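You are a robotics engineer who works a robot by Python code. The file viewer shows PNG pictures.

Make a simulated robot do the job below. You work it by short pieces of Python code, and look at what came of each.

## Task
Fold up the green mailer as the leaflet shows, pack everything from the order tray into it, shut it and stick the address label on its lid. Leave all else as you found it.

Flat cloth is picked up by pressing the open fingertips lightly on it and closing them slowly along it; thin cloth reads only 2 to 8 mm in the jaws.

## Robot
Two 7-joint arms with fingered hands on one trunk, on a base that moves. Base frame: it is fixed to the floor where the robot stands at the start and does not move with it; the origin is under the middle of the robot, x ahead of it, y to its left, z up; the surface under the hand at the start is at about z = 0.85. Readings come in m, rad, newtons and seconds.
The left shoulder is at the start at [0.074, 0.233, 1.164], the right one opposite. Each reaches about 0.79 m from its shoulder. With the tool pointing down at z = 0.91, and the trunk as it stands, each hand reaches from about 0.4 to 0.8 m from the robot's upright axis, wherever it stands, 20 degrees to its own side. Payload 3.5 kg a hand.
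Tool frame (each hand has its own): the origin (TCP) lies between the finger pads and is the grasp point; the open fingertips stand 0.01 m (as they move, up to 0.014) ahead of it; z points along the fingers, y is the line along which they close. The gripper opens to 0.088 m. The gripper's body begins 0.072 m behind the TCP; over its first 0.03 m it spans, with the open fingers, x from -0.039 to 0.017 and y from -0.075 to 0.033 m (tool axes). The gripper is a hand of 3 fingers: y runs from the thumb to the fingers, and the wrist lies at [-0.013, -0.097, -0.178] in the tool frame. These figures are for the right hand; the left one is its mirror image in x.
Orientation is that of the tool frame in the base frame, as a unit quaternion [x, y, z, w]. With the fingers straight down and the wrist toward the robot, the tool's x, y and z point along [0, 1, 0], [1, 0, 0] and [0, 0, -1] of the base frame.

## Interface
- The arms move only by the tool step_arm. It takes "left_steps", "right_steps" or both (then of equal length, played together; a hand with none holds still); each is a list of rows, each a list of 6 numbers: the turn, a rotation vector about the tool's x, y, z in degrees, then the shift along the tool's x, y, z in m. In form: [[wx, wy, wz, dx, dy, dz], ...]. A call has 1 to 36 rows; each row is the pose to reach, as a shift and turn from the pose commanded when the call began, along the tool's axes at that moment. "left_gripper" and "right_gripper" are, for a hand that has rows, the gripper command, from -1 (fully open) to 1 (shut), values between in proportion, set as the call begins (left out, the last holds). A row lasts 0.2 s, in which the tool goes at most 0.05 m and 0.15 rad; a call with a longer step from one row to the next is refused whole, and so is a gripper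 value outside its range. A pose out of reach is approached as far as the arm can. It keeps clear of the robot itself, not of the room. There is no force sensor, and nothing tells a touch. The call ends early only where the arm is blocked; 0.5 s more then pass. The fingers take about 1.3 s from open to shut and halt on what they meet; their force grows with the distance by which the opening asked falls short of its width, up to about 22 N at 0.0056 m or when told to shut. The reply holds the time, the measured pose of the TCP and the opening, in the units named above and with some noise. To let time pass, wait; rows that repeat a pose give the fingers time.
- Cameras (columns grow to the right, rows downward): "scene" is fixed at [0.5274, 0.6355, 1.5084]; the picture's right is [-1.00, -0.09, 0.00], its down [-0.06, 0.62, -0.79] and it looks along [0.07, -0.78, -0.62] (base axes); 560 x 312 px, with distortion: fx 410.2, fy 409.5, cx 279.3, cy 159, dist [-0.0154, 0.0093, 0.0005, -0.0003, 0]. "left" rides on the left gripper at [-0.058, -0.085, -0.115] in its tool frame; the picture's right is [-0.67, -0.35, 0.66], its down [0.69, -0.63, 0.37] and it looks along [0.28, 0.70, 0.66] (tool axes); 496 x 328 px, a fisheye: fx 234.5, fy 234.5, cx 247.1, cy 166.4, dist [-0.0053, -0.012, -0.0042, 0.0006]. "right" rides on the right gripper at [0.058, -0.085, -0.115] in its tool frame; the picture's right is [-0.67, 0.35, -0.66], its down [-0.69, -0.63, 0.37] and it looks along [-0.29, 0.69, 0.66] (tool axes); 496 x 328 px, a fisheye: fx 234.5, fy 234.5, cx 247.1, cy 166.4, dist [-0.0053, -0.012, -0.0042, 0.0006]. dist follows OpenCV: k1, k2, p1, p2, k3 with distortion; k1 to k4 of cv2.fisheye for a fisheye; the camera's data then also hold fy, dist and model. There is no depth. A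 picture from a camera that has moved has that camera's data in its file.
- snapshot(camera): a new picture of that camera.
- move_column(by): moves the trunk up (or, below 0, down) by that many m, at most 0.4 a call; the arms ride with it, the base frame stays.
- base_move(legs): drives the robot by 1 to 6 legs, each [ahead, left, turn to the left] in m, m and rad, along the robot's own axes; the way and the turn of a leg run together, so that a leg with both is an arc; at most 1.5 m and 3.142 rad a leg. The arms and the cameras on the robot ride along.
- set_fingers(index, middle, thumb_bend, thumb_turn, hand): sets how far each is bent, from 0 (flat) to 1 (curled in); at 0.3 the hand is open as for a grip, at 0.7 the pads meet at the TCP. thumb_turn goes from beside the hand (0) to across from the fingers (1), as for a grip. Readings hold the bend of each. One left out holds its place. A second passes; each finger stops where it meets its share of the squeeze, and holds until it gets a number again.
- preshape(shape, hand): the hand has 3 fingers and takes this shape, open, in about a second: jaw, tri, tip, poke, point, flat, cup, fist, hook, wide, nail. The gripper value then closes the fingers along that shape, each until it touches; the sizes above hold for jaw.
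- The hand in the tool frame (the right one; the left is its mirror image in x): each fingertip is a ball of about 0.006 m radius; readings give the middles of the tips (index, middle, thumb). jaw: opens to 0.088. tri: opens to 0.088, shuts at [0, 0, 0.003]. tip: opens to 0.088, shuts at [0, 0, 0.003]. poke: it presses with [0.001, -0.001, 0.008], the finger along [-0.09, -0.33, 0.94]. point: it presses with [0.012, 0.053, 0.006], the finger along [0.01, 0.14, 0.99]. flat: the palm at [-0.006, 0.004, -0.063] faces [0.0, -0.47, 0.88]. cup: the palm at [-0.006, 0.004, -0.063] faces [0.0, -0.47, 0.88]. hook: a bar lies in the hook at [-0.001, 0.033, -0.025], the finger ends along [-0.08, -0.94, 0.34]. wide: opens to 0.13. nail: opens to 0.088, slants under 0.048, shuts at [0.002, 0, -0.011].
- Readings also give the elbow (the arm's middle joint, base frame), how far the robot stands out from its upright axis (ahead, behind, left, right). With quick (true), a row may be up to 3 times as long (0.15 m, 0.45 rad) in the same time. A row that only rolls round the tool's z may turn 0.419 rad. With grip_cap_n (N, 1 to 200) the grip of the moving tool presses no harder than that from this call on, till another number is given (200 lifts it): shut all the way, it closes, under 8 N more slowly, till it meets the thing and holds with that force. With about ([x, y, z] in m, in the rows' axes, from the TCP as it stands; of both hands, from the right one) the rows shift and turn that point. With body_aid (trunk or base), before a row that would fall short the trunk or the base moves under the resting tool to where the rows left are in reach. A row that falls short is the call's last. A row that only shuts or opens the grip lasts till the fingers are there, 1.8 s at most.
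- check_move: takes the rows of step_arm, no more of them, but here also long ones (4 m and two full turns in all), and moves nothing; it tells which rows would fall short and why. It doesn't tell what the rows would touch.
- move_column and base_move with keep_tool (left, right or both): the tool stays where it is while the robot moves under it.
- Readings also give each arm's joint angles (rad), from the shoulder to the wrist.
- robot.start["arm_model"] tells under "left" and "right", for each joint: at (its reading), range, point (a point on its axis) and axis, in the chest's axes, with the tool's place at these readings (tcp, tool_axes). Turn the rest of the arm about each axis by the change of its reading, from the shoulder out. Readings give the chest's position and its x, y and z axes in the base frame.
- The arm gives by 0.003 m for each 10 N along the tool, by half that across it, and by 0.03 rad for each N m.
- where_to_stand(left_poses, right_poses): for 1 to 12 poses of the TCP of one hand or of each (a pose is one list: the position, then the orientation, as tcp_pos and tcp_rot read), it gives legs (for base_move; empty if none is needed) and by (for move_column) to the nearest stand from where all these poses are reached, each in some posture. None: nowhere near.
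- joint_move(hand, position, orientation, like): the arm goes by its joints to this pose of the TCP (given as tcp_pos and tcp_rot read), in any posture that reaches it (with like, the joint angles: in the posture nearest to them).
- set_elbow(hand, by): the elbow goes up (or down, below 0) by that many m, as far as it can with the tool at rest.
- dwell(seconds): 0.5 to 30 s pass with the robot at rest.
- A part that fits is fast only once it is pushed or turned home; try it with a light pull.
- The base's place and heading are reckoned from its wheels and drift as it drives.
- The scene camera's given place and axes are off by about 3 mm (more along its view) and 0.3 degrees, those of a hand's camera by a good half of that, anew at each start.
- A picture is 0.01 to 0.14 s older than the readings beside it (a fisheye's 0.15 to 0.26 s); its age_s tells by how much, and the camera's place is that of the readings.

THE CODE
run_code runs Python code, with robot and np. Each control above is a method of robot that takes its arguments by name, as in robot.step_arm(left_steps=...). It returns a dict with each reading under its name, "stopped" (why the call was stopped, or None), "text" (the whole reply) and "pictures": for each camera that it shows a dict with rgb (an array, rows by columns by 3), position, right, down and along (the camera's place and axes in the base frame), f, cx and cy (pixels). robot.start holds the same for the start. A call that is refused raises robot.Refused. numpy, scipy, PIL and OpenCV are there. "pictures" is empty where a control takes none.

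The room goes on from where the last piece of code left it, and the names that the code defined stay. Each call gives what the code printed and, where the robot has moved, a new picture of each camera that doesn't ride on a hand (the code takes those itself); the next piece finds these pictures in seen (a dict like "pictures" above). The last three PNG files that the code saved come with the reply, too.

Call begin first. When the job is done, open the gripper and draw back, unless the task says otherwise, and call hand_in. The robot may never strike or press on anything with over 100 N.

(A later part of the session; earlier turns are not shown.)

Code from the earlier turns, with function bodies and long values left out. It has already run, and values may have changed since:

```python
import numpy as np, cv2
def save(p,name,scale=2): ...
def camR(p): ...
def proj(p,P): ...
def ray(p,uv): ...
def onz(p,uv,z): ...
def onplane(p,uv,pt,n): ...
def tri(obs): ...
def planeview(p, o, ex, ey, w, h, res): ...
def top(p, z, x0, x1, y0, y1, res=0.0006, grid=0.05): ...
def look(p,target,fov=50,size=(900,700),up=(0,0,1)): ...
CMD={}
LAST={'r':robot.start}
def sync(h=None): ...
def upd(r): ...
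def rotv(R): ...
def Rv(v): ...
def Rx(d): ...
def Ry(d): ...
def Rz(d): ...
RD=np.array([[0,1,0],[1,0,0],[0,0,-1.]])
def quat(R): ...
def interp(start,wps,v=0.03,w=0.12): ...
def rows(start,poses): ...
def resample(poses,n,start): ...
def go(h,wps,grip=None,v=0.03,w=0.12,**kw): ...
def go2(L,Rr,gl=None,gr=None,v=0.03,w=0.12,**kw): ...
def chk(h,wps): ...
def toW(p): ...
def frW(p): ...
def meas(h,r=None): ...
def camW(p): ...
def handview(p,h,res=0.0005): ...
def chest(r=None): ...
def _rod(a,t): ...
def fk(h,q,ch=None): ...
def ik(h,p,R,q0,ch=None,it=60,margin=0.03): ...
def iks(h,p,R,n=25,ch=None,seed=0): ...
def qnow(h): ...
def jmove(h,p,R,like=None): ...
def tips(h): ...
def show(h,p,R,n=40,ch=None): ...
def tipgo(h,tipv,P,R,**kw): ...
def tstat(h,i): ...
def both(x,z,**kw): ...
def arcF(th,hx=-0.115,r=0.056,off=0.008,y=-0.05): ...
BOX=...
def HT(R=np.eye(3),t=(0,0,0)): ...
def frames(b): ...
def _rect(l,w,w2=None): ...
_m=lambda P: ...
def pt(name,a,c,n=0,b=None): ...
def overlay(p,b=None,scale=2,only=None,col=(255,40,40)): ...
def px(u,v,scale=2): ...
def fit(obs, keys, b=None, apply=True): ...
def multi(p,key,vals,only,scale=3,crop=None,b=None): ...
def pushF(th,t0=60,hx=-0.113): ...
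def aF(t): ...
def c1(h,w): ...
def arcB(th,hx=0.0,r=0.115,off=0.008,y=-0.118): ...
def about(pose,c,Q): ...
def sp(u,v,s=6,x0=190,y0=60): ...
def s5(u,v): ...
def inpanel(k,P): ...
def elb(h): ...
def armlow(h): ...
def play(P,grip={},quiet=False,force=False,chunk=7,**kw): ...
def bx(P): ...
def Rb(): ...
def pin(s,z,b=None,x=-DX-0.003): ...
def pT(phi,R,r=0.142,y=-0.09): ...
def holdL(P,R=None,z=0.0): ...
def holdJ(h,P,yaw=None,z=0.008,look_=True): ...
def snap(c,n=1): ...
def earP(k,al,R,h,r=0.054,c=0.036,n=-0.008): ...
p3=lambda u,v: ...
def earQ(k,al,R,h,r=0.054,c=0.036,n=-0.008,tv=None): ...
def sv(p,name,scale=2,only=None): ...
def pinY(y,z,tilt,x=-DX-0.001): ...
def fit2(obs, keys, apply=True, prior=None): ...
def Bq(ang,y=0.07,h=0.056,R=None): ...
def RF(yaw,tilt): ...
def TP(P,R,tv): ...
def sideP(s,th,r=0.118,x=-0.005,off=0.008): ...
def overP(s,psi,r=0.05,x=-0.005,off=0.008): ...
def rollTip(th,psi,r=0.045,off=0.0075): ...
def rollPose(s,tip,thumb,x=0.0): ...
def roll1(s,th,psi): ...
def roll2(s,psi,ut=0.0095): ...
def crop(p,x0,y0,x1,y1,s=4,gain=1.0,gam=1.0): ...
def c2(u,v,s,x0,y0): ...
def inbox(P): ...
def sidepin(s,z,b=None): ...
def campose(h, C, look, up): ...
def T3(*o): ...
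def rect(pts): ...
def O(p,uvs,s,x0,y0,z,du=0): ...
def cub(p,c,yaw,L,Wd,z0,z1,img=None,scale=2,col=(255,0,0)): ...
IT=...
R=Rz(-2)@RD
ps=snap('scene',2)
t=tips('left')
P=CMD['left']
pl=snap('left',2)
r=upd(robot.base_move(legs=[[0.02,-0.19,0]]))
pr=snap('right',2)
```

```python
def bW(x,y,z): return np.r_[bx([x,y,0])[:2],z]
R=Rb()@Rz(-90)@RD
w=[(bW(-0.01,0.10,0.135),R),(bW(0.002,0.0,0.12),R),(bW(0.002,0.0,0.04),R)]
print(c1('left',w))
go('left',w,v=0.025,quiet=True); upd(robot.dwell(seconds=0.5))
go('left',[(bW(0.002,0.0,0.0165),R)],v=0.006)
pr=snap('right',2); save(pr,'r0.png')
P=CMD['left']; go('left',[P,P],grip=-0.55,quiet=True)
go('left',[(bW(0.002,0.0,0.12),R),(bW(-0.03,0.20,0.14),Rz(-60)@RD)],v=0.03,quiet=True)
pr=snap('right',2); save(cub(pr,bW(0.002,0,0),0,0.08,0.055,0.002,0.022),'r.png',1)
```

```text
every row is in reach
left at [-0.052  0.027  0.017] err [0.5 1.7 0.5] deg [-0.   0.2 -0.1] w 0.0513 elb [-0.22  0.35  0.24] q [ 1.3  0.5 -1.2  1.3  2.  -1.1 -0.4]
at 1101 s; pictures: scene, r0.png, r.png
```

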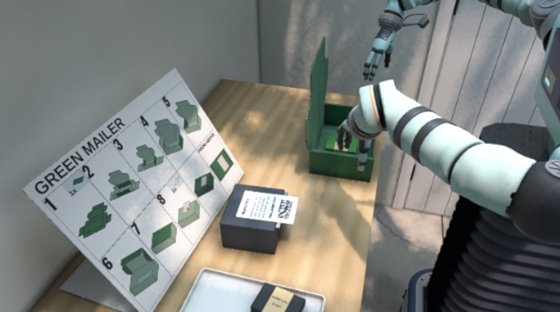

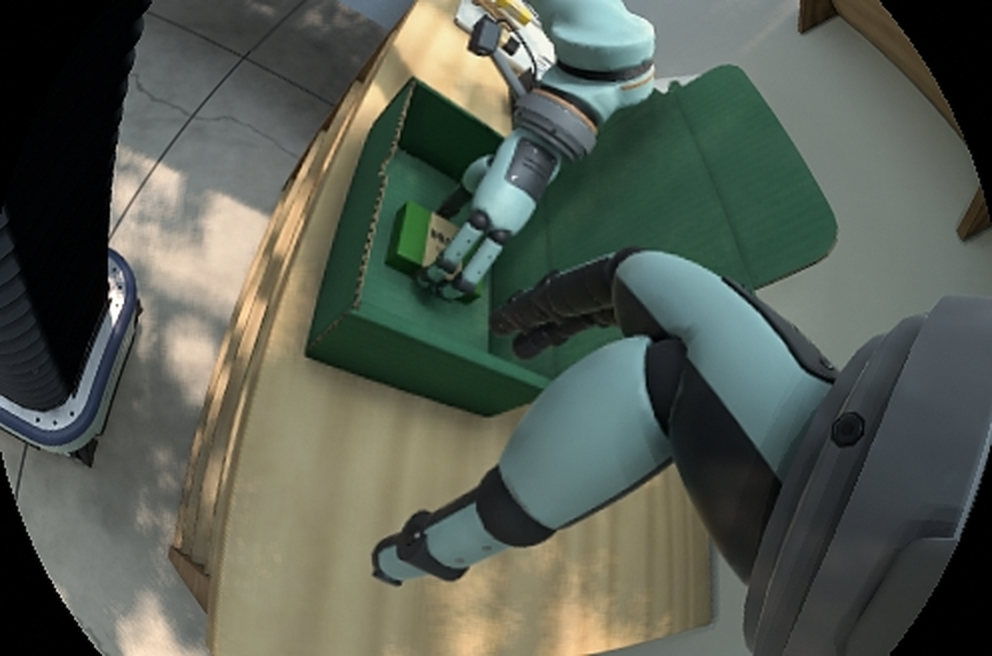

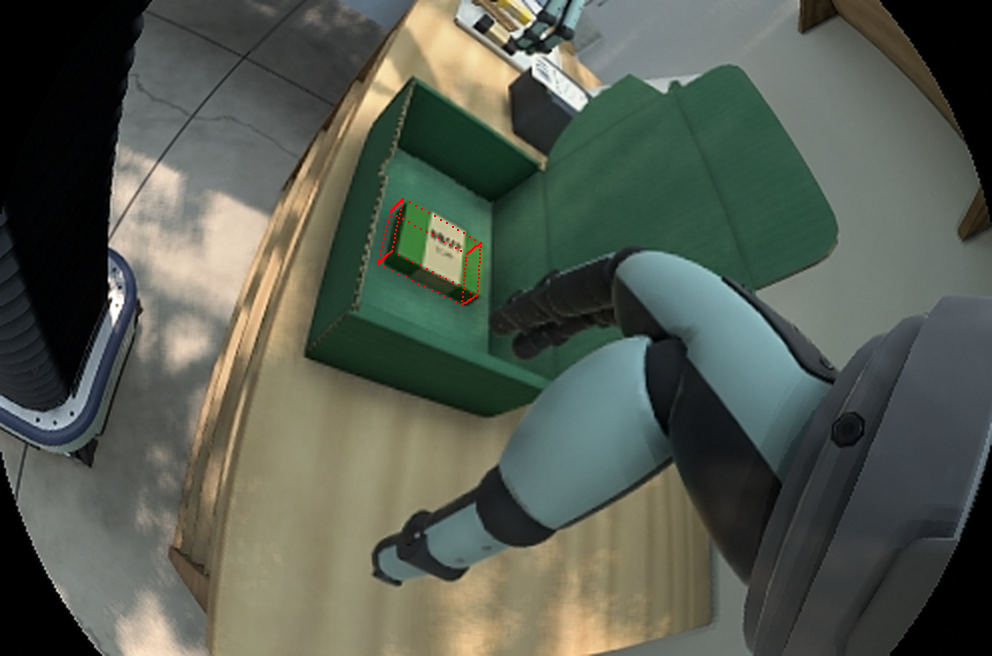

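```python
go2([(np.array([-0.10,0.27,0.15]),Rz(-45)@RD)],[(np.array([-0.14,-0.24,0.17]),Rz(70)@RD)],quiet=True)
r=upd(robot.base_move(legs=[[0.0,0.20,0]])); print(r['stopped'], r['text'].split('time:')[0]); sync()
upd(robot.preshape(shape='wide',hand='left')); sync('left')
c,yw,L,Wd=IT['black']; c=c+[-0.003,0.001]
R=Rz(yw-180)@Rx(-15)@RD
w=[(np.r_[c,0.075],R),(np.r_[c,0.016],R)]
print(c1('left',w))
go('left',w[:1],grip=-0.5); upd(robot.dwell(seconds=0.5))
pl=snap('left',3)
save(cub(pl,c,yw,0.077,0.053,0.002,0.021),'l.png',1)
print(tips('left'),LAST['r']['left_fingertips'])
```

```text
None 
every row is in reach
left at [-0.002  0.527  0.076] err [2.3 2.4 0.9] deg [-0.  0. -0.] w 0.0969 elb [-0.33  0.73  0.32] q [ 1.1  1.3 -1.2  1.7  1.6 -0.7  0.7]
[[ 0.05   0.511  0.077]
 [ 0.053  0.524  0.072]
 [-0.056  0.538  0.076]] [[-0.0055, 0.0536, -0.0002], [0.0086, 0.0543, 0.0013], [0.0002, -0.0554, -0.0005]]
at 1114 s; pictures: scene, l.png
```

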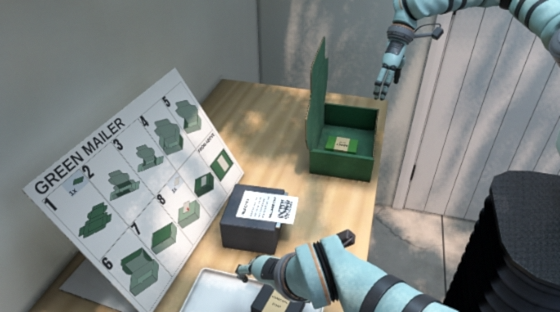

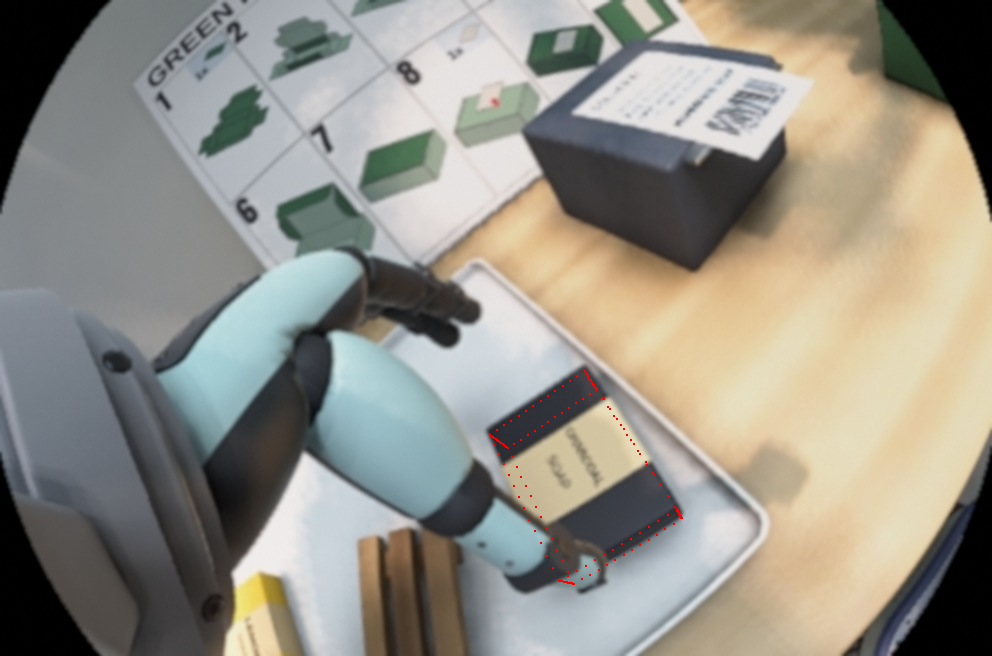

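```python
go('left',[(np.r_[c+[-0.001,-0.001],0.015],R)],v=0.01)
P=CMD['left']; go('left',[P,P],grip=0.1,grip_cap_n=14); upd(robot.dwell(seconds=0.5))
zg=meas('left')[0][2]; print(tips('left'))
go('left',[(P[0]+[0,0,0.03],R),(P[0]+[-0.03,0,0.10],R),(np.array([-0.08,0.47,0.135]),R)],v=0.02)
pl=snap('left',2); save(pl,'l.png')
```

```text
left at [-0.006  0.525  0.015] err [-1.1  1.8 -0.1] deg [-0.  0. -0.] w 0.0967 elb [-0.33  0.73  0.29] q [ 1.   1.2 -1.2  1.6  1.5 -0.6  0.7]
left at [-0.006  0.526  0.017] err [-0.9  2.1  1.5] deg [ 0.   0.1 -0.2] w 0.077 elb [-0.33  0.73  0.29] q [ 1.   1.2 -1.2  1.6  1.5 -0.6  0.7]
[[ 0.034  0.512  0.015]
 [ 0.038  0.524  0.011]
 [-0.055  0.535  0.015]]
left at [-0.081  0.47   0.135] err [-0.6 -0.2 -0.3] deg [ 0.  -0.1 -0.1] w 0.077 elb [-0.36  0.75  0.36] q [ 1.2  1.5 -1.2  2.1  1.4 -0.9  1.2]
at 1127 s; pictures: scene, l.png
```

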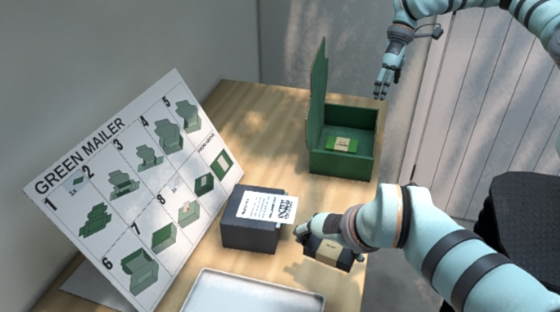

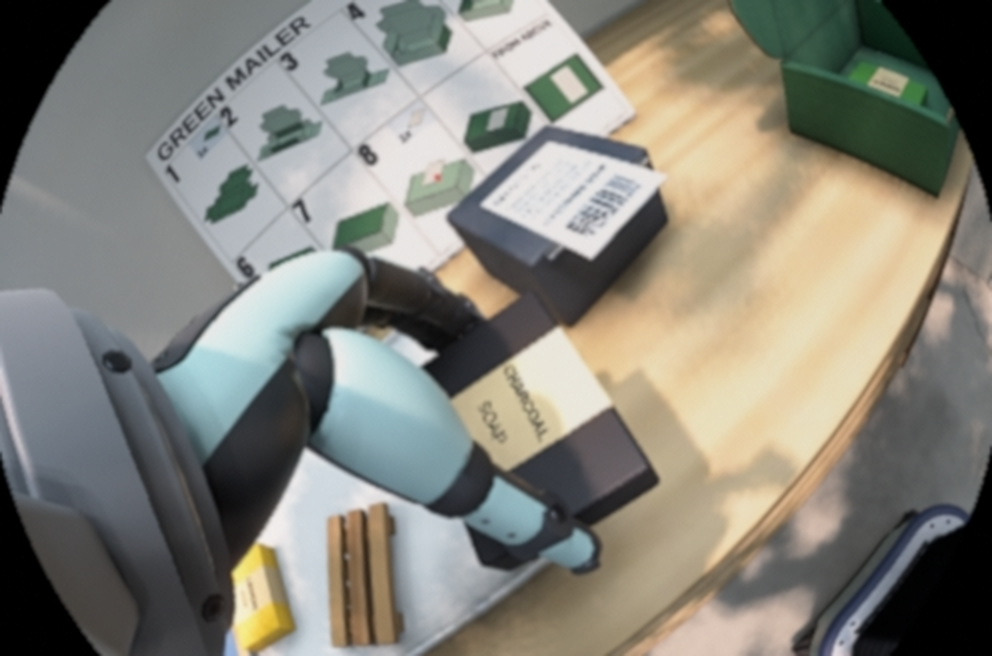

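```python
r=upd(robot.base_move(legs=[[0.0,-0.27,0]])); print(r['stopped'], r['text'].split('time:')[0]); sync()
print(chest()[0],meas('left')[0],meas('right')[0],elb('right'))
go('right',[(np.array([-0.12,-0.24,0.15]),Rz(65)@RD)],quiet=True); upd(robot.dwell(seconds=0.5))
pr=snap('right',2); sv(pr,'r0.png')
R=Rb()@Rx(-15)@RD
w=[(bW(-0.008,0.05,0.13),R),(bW(-0.002,-0.06,0.115),R),(bW(0.0,-0.06,0.045),R),(bW(0.0,-0.06,0.0155),R)]
print(c1('left',w))
go('left',w[:3],v=0.025)
pr=snap('right',2); sv(pr,'r.png')
pl=snap('left',2); sv(pl,'l.png')
```

```text
None 
[-0.562 -0.018  0.327] [-0.085  0.207  0.134] [-0.147 -0.3    0.169] [-0.42  -0.54   0.364]
every row is in reach
left at [-0.057 -0.034  0.047] err [-1.8  0.9  1.7] deg [-0.2 -0.1 -0. ] w 0.0726 elb [-0.22  0.3   0.26] q [ 1.3  0.6 -1.3  1.8  1.  -1.4  2.1]
at 1146 s; pictures: scene, r0.png, r.png, l.png
```

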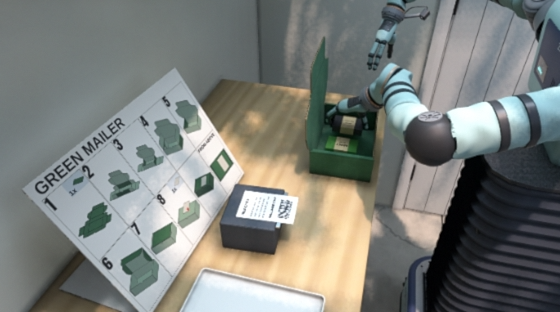

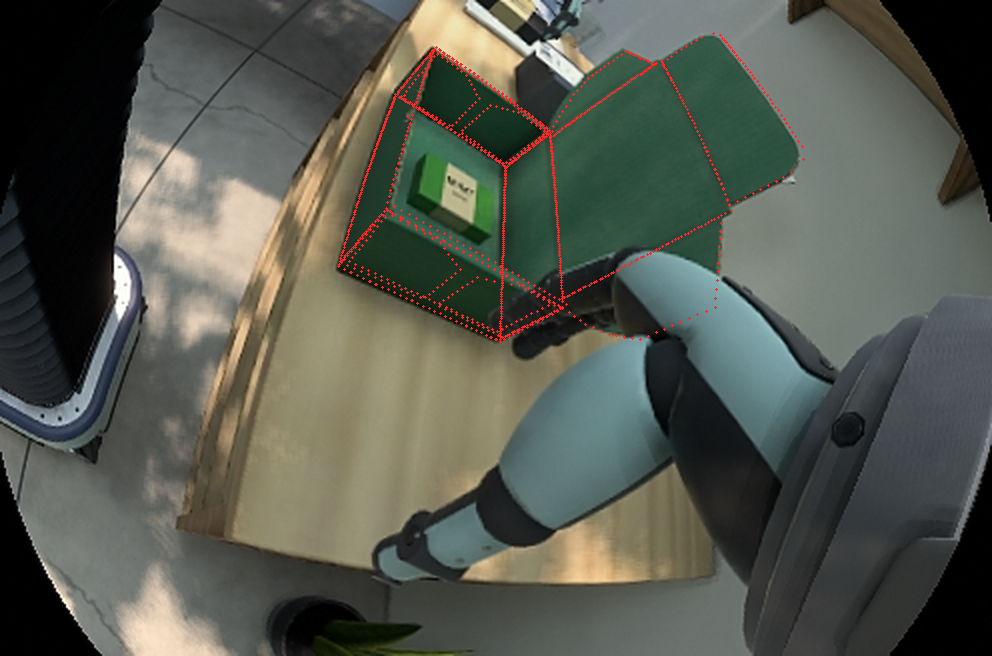

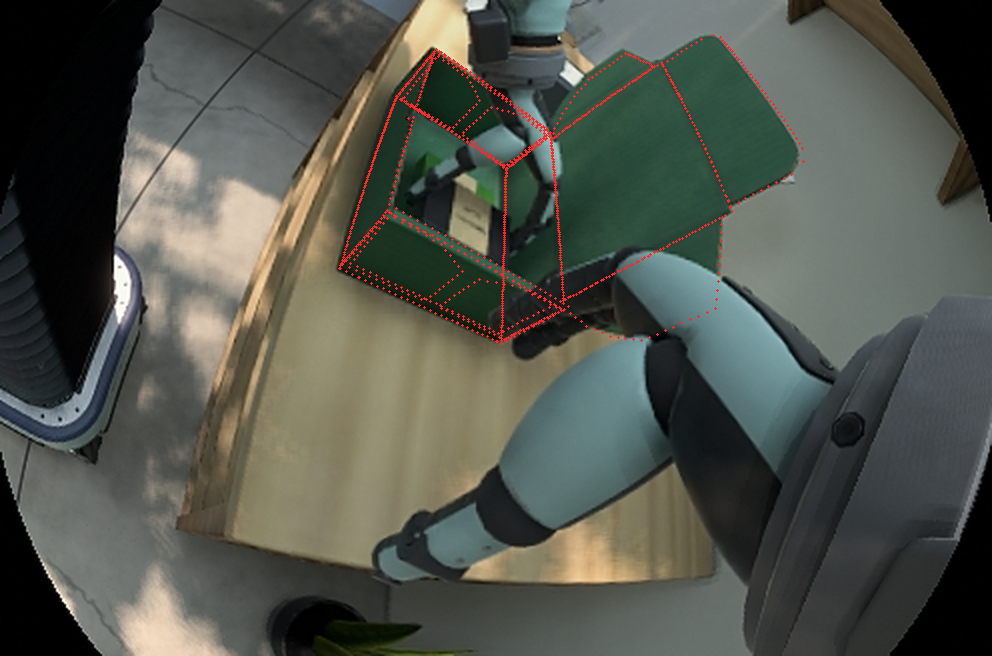

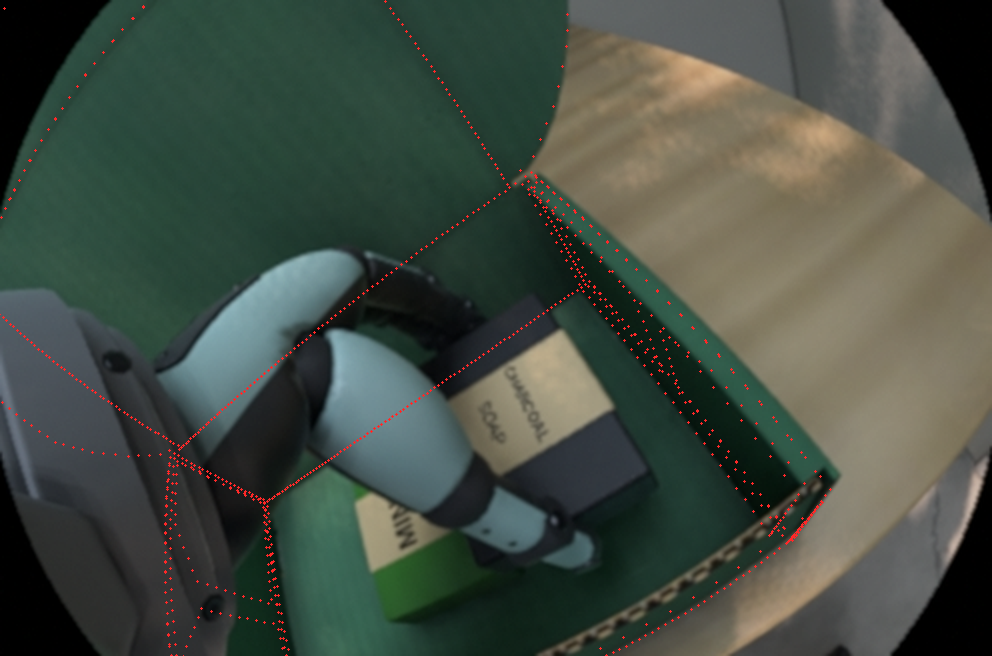

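```python
go('left',[(bW(0.003,-0.061,0.0155),R)],v=0.006)
P=CMD['left']; go('left',[P,P],grip=-0.36,quiet=True); print(LAST['r']['left_grip_width'],[inbox(t).round(3) for t in tips('left')])
go('left',[(bW(0.0,-0.061,0.05),R),(bW(-0.008,-0.055,0.12),R),(bW(-0.04,0.15,0.14),Rz(-30)@RD)],v=0.03,quiet=True)
pr=snap('right',2); save(cub(pr,bW(0.0,-0.061,0),0,0.077,0.053,0.002,0.022),'r.png',1)
r=upd(robot.base_move(legs=[[0.0,0.48,0]])); print(r['stopped'], r['text'].split('time:')[0]); sync()
print(chest()[0],meas('left')[0],meas('right')[0])
```

```text
left at [-0.052 -0.036  0.017] err [0.3 0.3 1. ] deg [-0.2 -0.2  0. ] w 0.0726 elb [-0.23  0.3   0.24] q [ 1.3  0.6 -1.4  1.7  0.9 -1.3  2.1]
0.089 [array([ 0.052, -0.066,  0.016]), array([ 0.054, -0.053,  0.011]), array([-0.049, -0.061,  0.014])]
None 
[-0.553  0.466  0.329] [-0.085  0.653  0.14 ] [-0.114  0.239  0.148]
at 1162 s; pictures: scene, r.png
```

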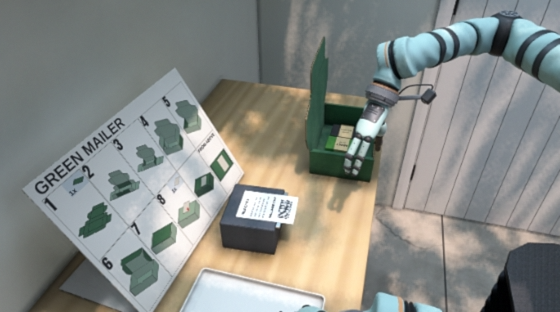

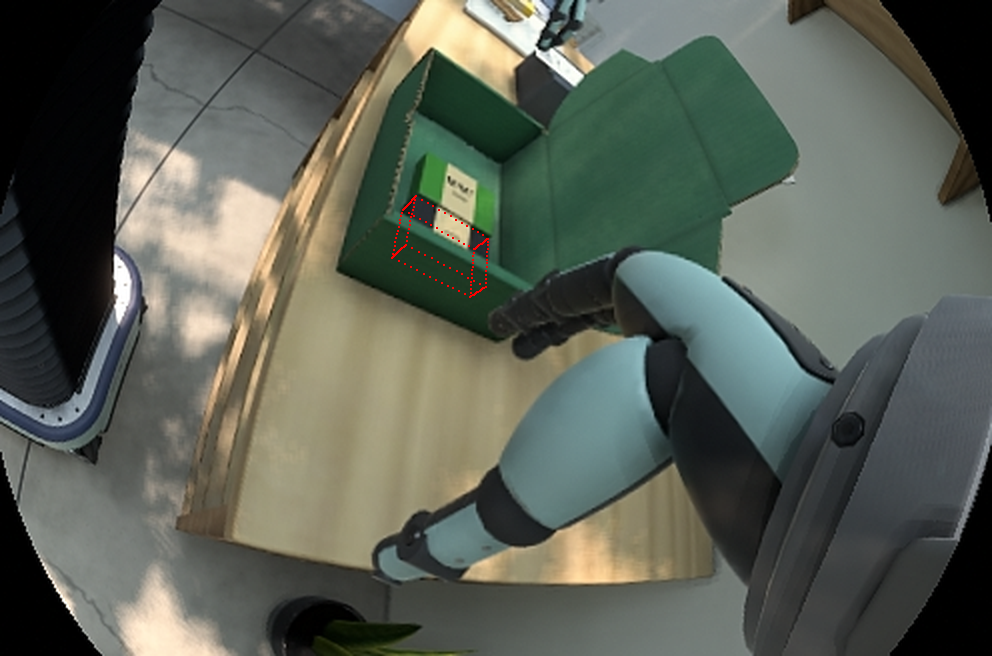

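```python
c,yw,L,Wd=IT['lemon']; c=c+[-0.003,0.001]
R=Rz(yw-180)@Rx(-5)@RD
w=[(np.r_[c,0.075],R),(np.r_[c,0.016],R)]
print(c1('left',w))
go('left',w[:1],grip=-0.5); upd(robot.dwell(seconds=0.5))
pl=snap('left',3)
save(cub(pl,c,yw,0.077,0.053,0.002,0.021),'l.png',1)
print(tips('left'))
```

```text
every row is in reach
left at [0.034 0.75  0.074] err [ 0.9  2.8 -0.9] deg [-0.3  0.3  0.3] w 0.0962 elb [-0.3   0.93  0.32] q [ 1.2  1.2 -1.2  1.6  1.4 -0.9  1.1]
[[ 0.088  0.741  0.075]
 [ 0.089  0.755  0.073]
 [-0.021  0.754  0.076]]
at 1170 s; pictures: scene, l.png
```

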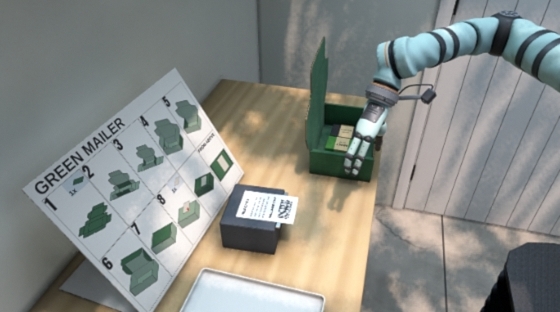

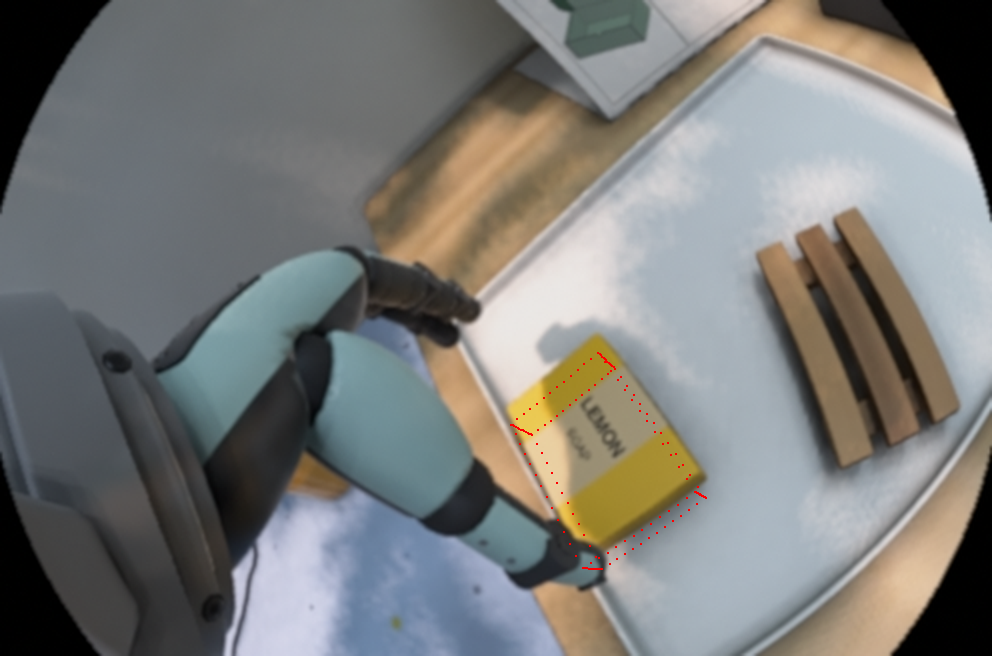

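```python
q=rect([np.ravel(onz(pl,px(*uv),0.021)) for uv in [(598,335),(696,477),(592,551),(507,409)]]); print(q)
c=q[0][:2]+[-0.001,0]
R=Rz(q[3]-180 if q[3]>0 else q[3]+180)@Rx(-5)@RD
go('left',[(np.r_[c+[0,-0.002],0.05],R),(np.r_[c+[0,-0.002],0.015],R)],v=0.01)
P=CMD['left']; go('left',[P,P],grip=0.1,grip_cap_n=14); upd(robot.dwell(seconds=0.5))
print(tips('left'))
go('left',[(P[0]+[0,0,0.03],R),(P[0]+[-0.03,-0.01,0.10],R),(np.array([-0.085,0.69,0.135]),Rz(-15)@Rx(-5)@RD)],v=0.02)
pl=snap('left',2); save(pl,'l.png')
```

```text
(array([0.039, 0.742, 0.021]), np.float64(0.0809), np.float64(0.0527), np.float64(177.2), np.float64(85.7))
left at [0.037 0.741 0.015] err [-0.9  0.7 -0.1] deg [-0.1  0.  -0.2] w 0.0962 elb [-0.29  0.93  0.28] q [ 1.1  1.1 -1.2  1.5  1.2 -0.9  1.1]
left at [0.038 0.741 0.017] err [-0.3  0.5  2.4] deg [-0.1  0.  -0.2] w 0.0787 elb [-0.29  0.92  0.28] q [ 1.1  1.1 -1.2  1.5  1.2 -0.9  1.1]
[[ 0.077  0.733  0.015]
 [ 0.079  0.747  0.014]
 [-0.012  0.744  0.017]]
left at [-0.086  0.693  0.137] err [-0.8  3.1  1.9] deg [-0.2  0.   0.1] w 0.0782 elb [-0.35  0.97  0.36] q [ 1.2  1.5 -1.2  2.2  1.4 -1.1  1.3]
at 1183 s; pictures: scene, l.png
```

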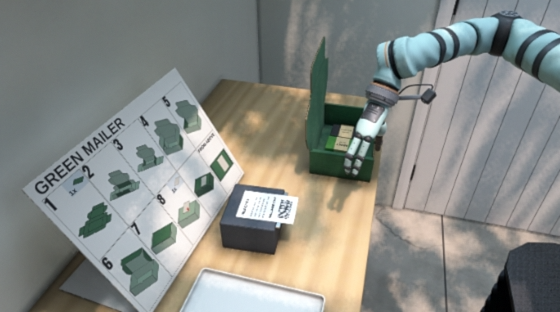

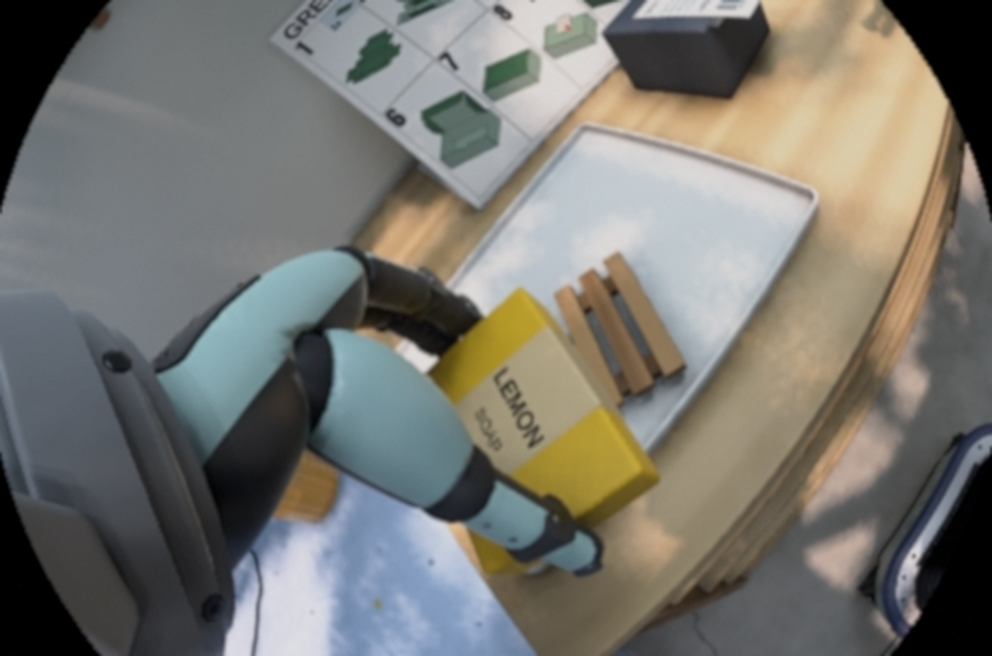

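```python
r=upd(robot.base_move(legs=[[0.0,-0.46,0]])); print(r['stopped'], r['text'].split('time:')[0]); sync()
print(chest()[0],meas('left')[0],meas('right')[0],elb('right'))
pr=snap('right',2); sv(pr,'r0.png')
R=Rb()@Rx(-5)@RD
w=[(bW(-0.008,0.08,0.13),R),(bW(0.0,0.061,0.115),R),(bW(0.002,0.061,0.05),R),(bW(0.003,0.061,0.0155),R)]
print(c1('left',w))
go('left',w[:2],v=0.025)
pl=snap('left',2); sv(pl,'l.png')
```

```text
None 
[-0.567  0.017  0.33 ] [-0.097  0.241  0.136] [-0.127 -0.211  0.149] [-0.377 -0.493  0.329]
every row is in reach
left at [-0.057  0.083  0.115] err [-1.6 -2.7 -0.4] deg [ 0.1 -0.1 -0.2] w 0.078 elb [-0.24  0.39  0.31] q [ 1.4  0.9 -1.3  2.   1.3 -1.6  2. ]
at 1195 s; pictures: scene, r0.png, l.png
```

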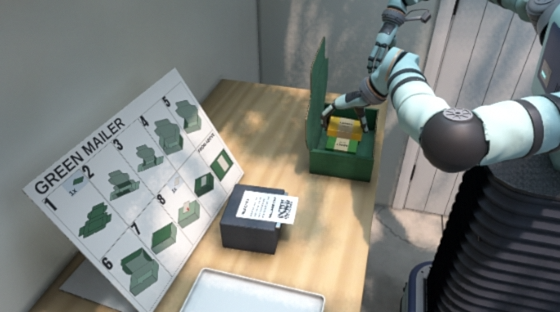

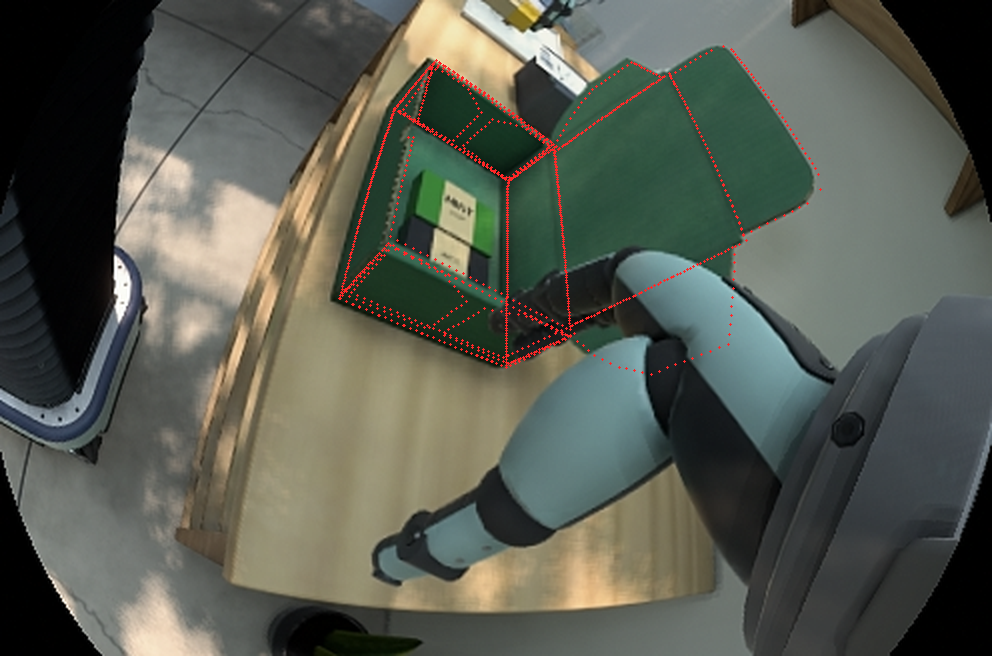

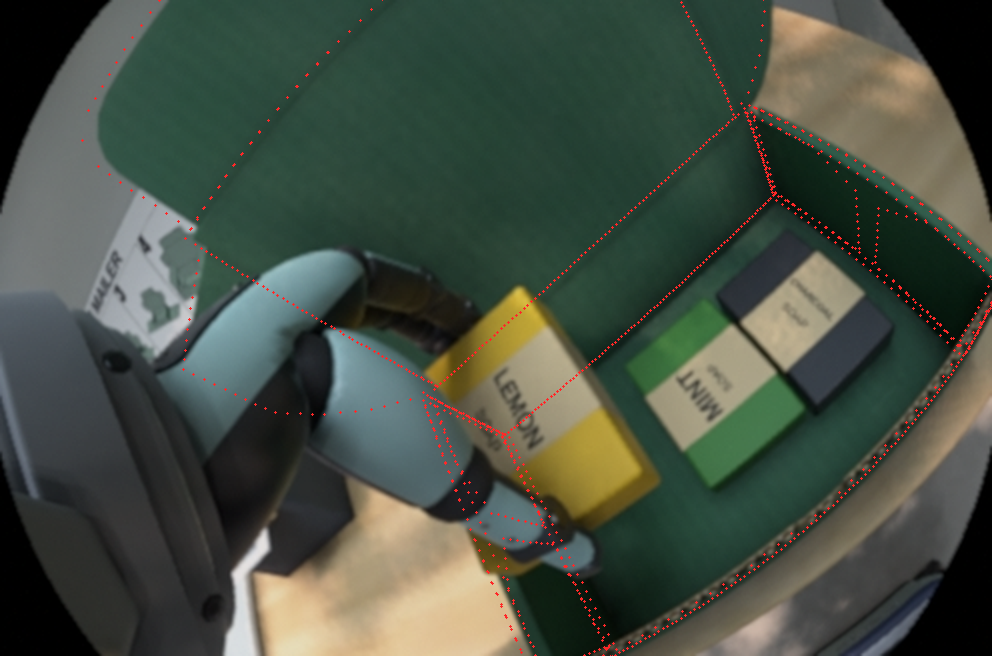

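```python
BOX['x']-=0.0035; BOX['y']-=0.0015
go('left',[(bW(0.002,0.061,0.05),R)],v=0.015,quiet=True); upd(robot.dwell(seconds=0.5))
go('left',[(bW(0.004,0.061,0.016),R)],v=0.006)
P=CMD['left']; go('left',[P,P],grip=-0.38,quiet=True); print(LAST['r']['left_grip_width'],[inbox(t).round(3) for t in tips('left')])
go('left',[(bW(0.0,0.061,0.05),R),(bW(-0.008,0.06,0.12),R),(bW(-0.04,0.20,0.14),Rz(-50)@RD)],v=0.03,quiet=True)
pr=snap('right',2); save(cub(pr,bW(0.0,0.061,0),0,0.077,0.053,0.002,0.022),'r.png',1)
r=upd(robot.base_move(legs=[[0.0,0.40,0]])); print(r['stopped'], r['text'].split('time:')[0]); sync()
upd(robot.preshape(shape='jaw',hand='left')); sync('left')
c,yw,L,Wd=IT['dish']
R=Rz(yw-270)@RD
w=[(np.r_[c,0.075],R),(np.r_[c,0.016],R)]
print(chest()[0],c1('left',w))
```

```text
left at [-0.054  0.083  0.018] err [ 0.  -1.1  2.2] deg [ 0.2 -0.2 -0.2] w 0.0781 elb [-0.24  0.38  0.26] q [ 1.2  0.8 -1.4  1.8  1.  -1.4  2. ]
0.0887 [array([0.054, 0.055, 0.016]), array([0.053, 0.069, 0.014]), array([-0.048,  0.06 ,  0.017])]
None 
[-0.556  0.403  0.328] every row is in reach
at 1216 s; pictures: scene, r.png
```

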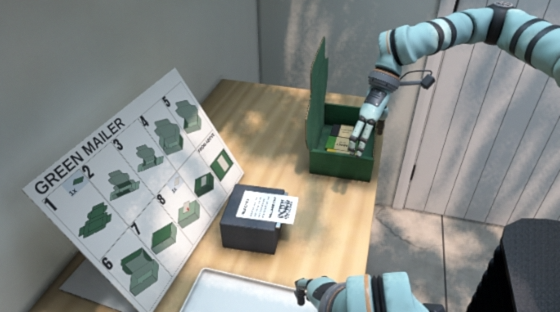

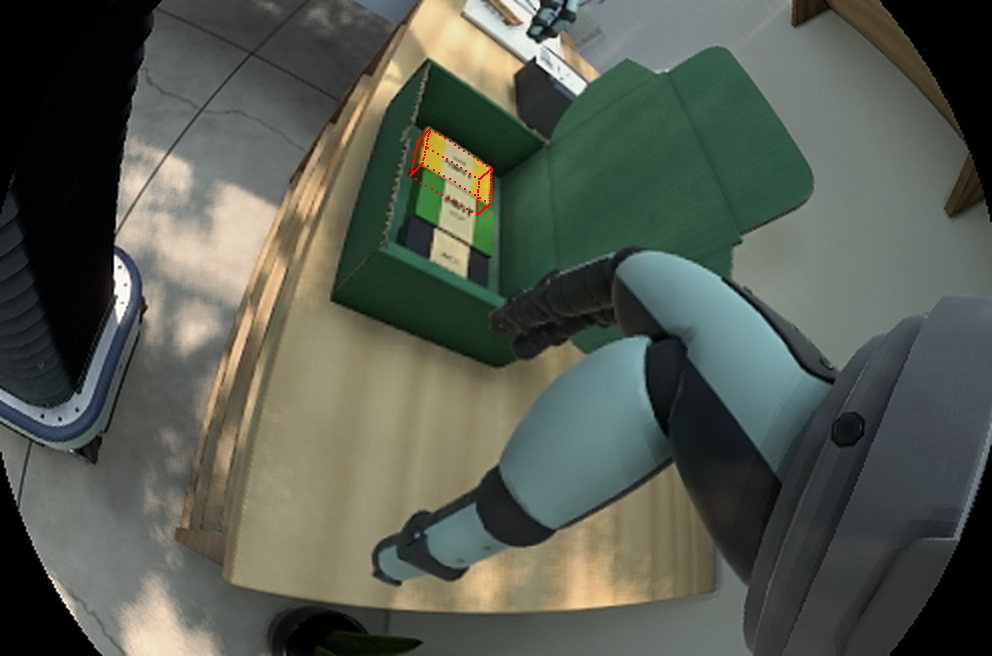

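```python
go('left',w[:1],grip=-0.85); upd(robot.dwell(seconds=0.5))
pl=snap('left',3)
save(cub(pl,c,yw,0.098,0.053,0.002,0.016),'l.png',1)
print(tips('left'))
```

```text
left at [-0.009  0.632  0.073] err [-1.  -0.6 -2.1] deg [-0.1  0.   0.1] w 0.0783 elb [-0.24  0.79  0.28] q [ 1.2  0.9 -1.   1.   2.6 -1.9 -1.1]
[[-0.033  0.592  0.07 ]
 [-0.02   0.586  0.07 ]
 [ 0.012  0.676  0.071]]
at 1225 s; pictures: scene, l.png
```

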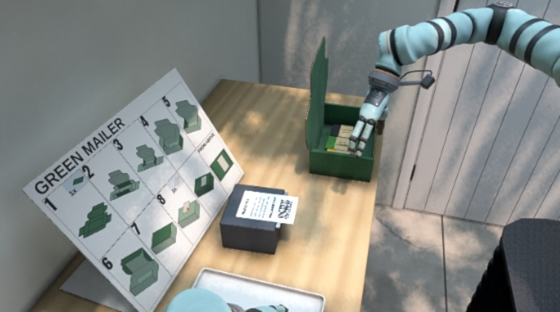

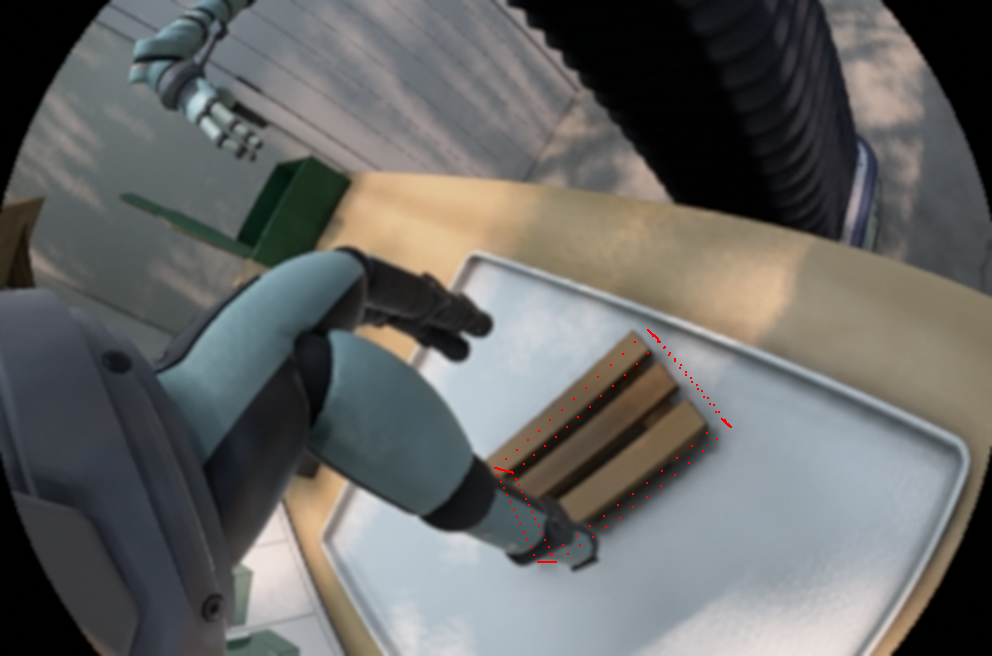

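```python
c2_=c+[0.003,-0.004]
go('left',[(np.r_[c2_,0.05],R),(np.r_[c2_,0.016],R)],v=0.01)
P=CMD['left']; go('left',[P,P],grip=0.2,grip_cap_n=8); upd(robot.dwell(seconds=0.5))
print(tips('left'))
go('left',[(P[0]+[0,0,0.02],R)],v=0.008)
pl=snap('left',2); save(pl,'l0.png')
go('left',[(P[0]+[-0.03,-0.0,0.10],R),(np.array([-0.085,0.62,0.135]),Rz(-80)@RD)],v=0.02)
pl=snap('left',2); save(pl,'l.png')
```

```text
left at [-0.004  0.63   0.014] err [ 0.1  0.9 -1.6] deg [-0.1  0.   0.1] w 0.0783 elb [-0.23  0.76  0.25] q [ 1.2  0.7 -1.   0.8  2.6 -1.8 -1.2]
left at [-0.004  0.63   0.015] err [ 0.2  1.  -1.5] deg [-0.1  0.   0.1] w 0.0507 elb [-0.23  0.76  0.25] q [ 1.2  0.7 -1.   0.8  2.6 -1.8 -1.2]
[[-0.023  0.603  0.011]
 [-0.01   0.596  0.012]
 [ 0.009  0.659  0.012]]
left at [-0.005  0.629  0.035] err [-0.4 -0.3 -0.7] deg [0.  0.  0.1] w 0.051 elb [-0.23  0.78  0.26] q [ 1.2  0.8 -1.   0.9  2.6 -1.9 -1.2]
left at [-0.087  0.619  0.133] err [-2.  -1.3 -2.1] deg [-0.1 -0.2  0. ] w 0.0507 elb [-0.32  0.89  0.32] q [ 1.1  1.3 -0.9  1.8  2.3 -1.2 -0.4]
at 1241 s; pictures: scene, l0.png, l.png
```

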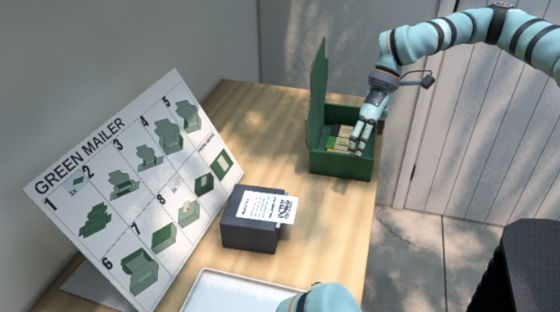

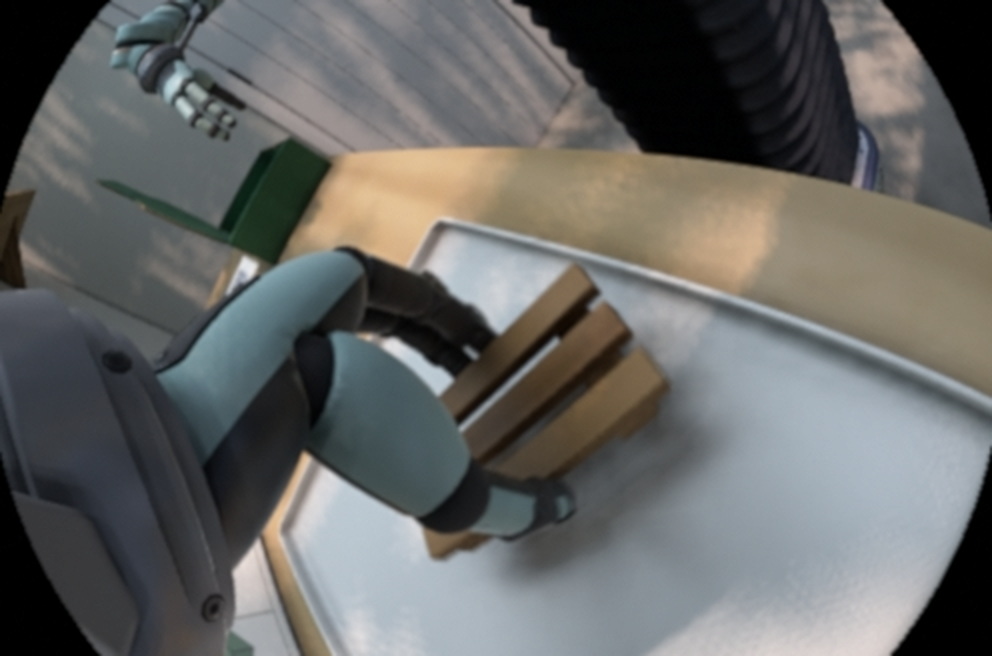

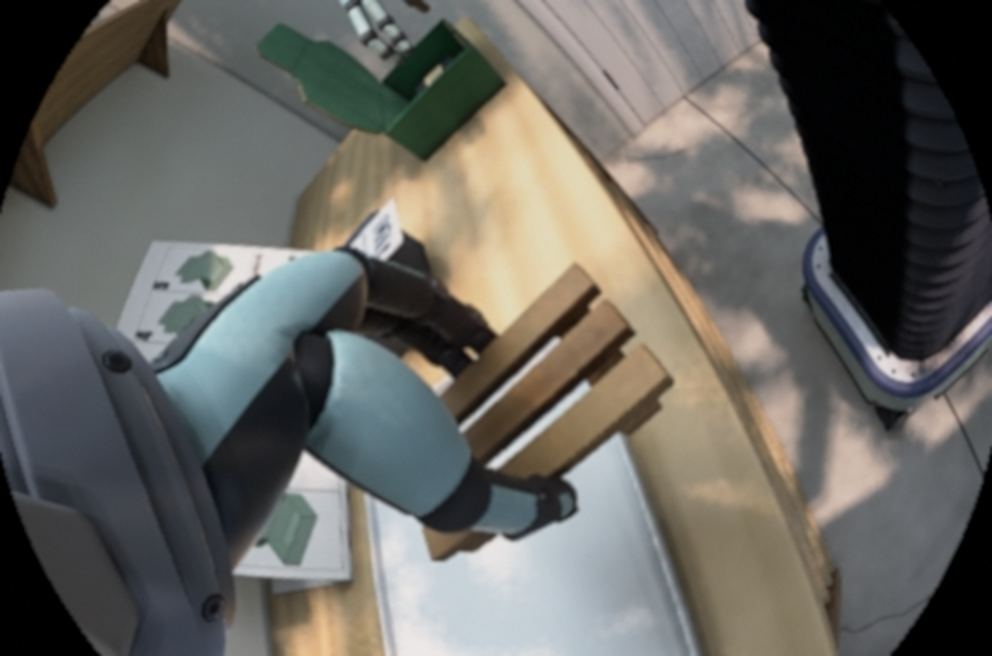

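```python
r=upd(robot.base_move(legs=[[0.0,-0.38,0]])); print(r['stopped'], r['text'].split('time:')[0]); sync()
print(chest()[0],meas('left')[0],meas('right')[0],elb('right'))
pr=snap('right',2); sv(pr,'r0.png')
R=Rb()@Rz(-4)@RD
w=[(bW(-0.02,0.10,0.135),Rb()@Rz(-30)@RD),(bW(0.0,0.02,0.11),R),(bW(0.003,0.02,0.055),R),(bW(0.003,0.02,0.035),R)]
print(c1('left',w))
go('left',w[:3],v=0.025); upd(robot.dwell(seconds=0.5))
pr=snap('right',2); save(pr,'r.png')
pl=snap('left',2); sv(pl,'l.png')
```

```text
None 
[-0.566  0.038  0.329] [-0.094  0.244  0.134] [-0.129 -0.196  0.147] [-0.382 -0.471  0.333]
every row is in reach
left at [-0.055  0.045  0.057] err [0.9 1.1 1.9] deg [0.  0.  0.2] w 0.0523 elb [-0.21  0.34  0.27] q [ 1.4  0.6 -1.3  1.8  1.2 -1.6  2. ]
at 1257 s; pictures: scene, r0.png, r.png, l.png
```

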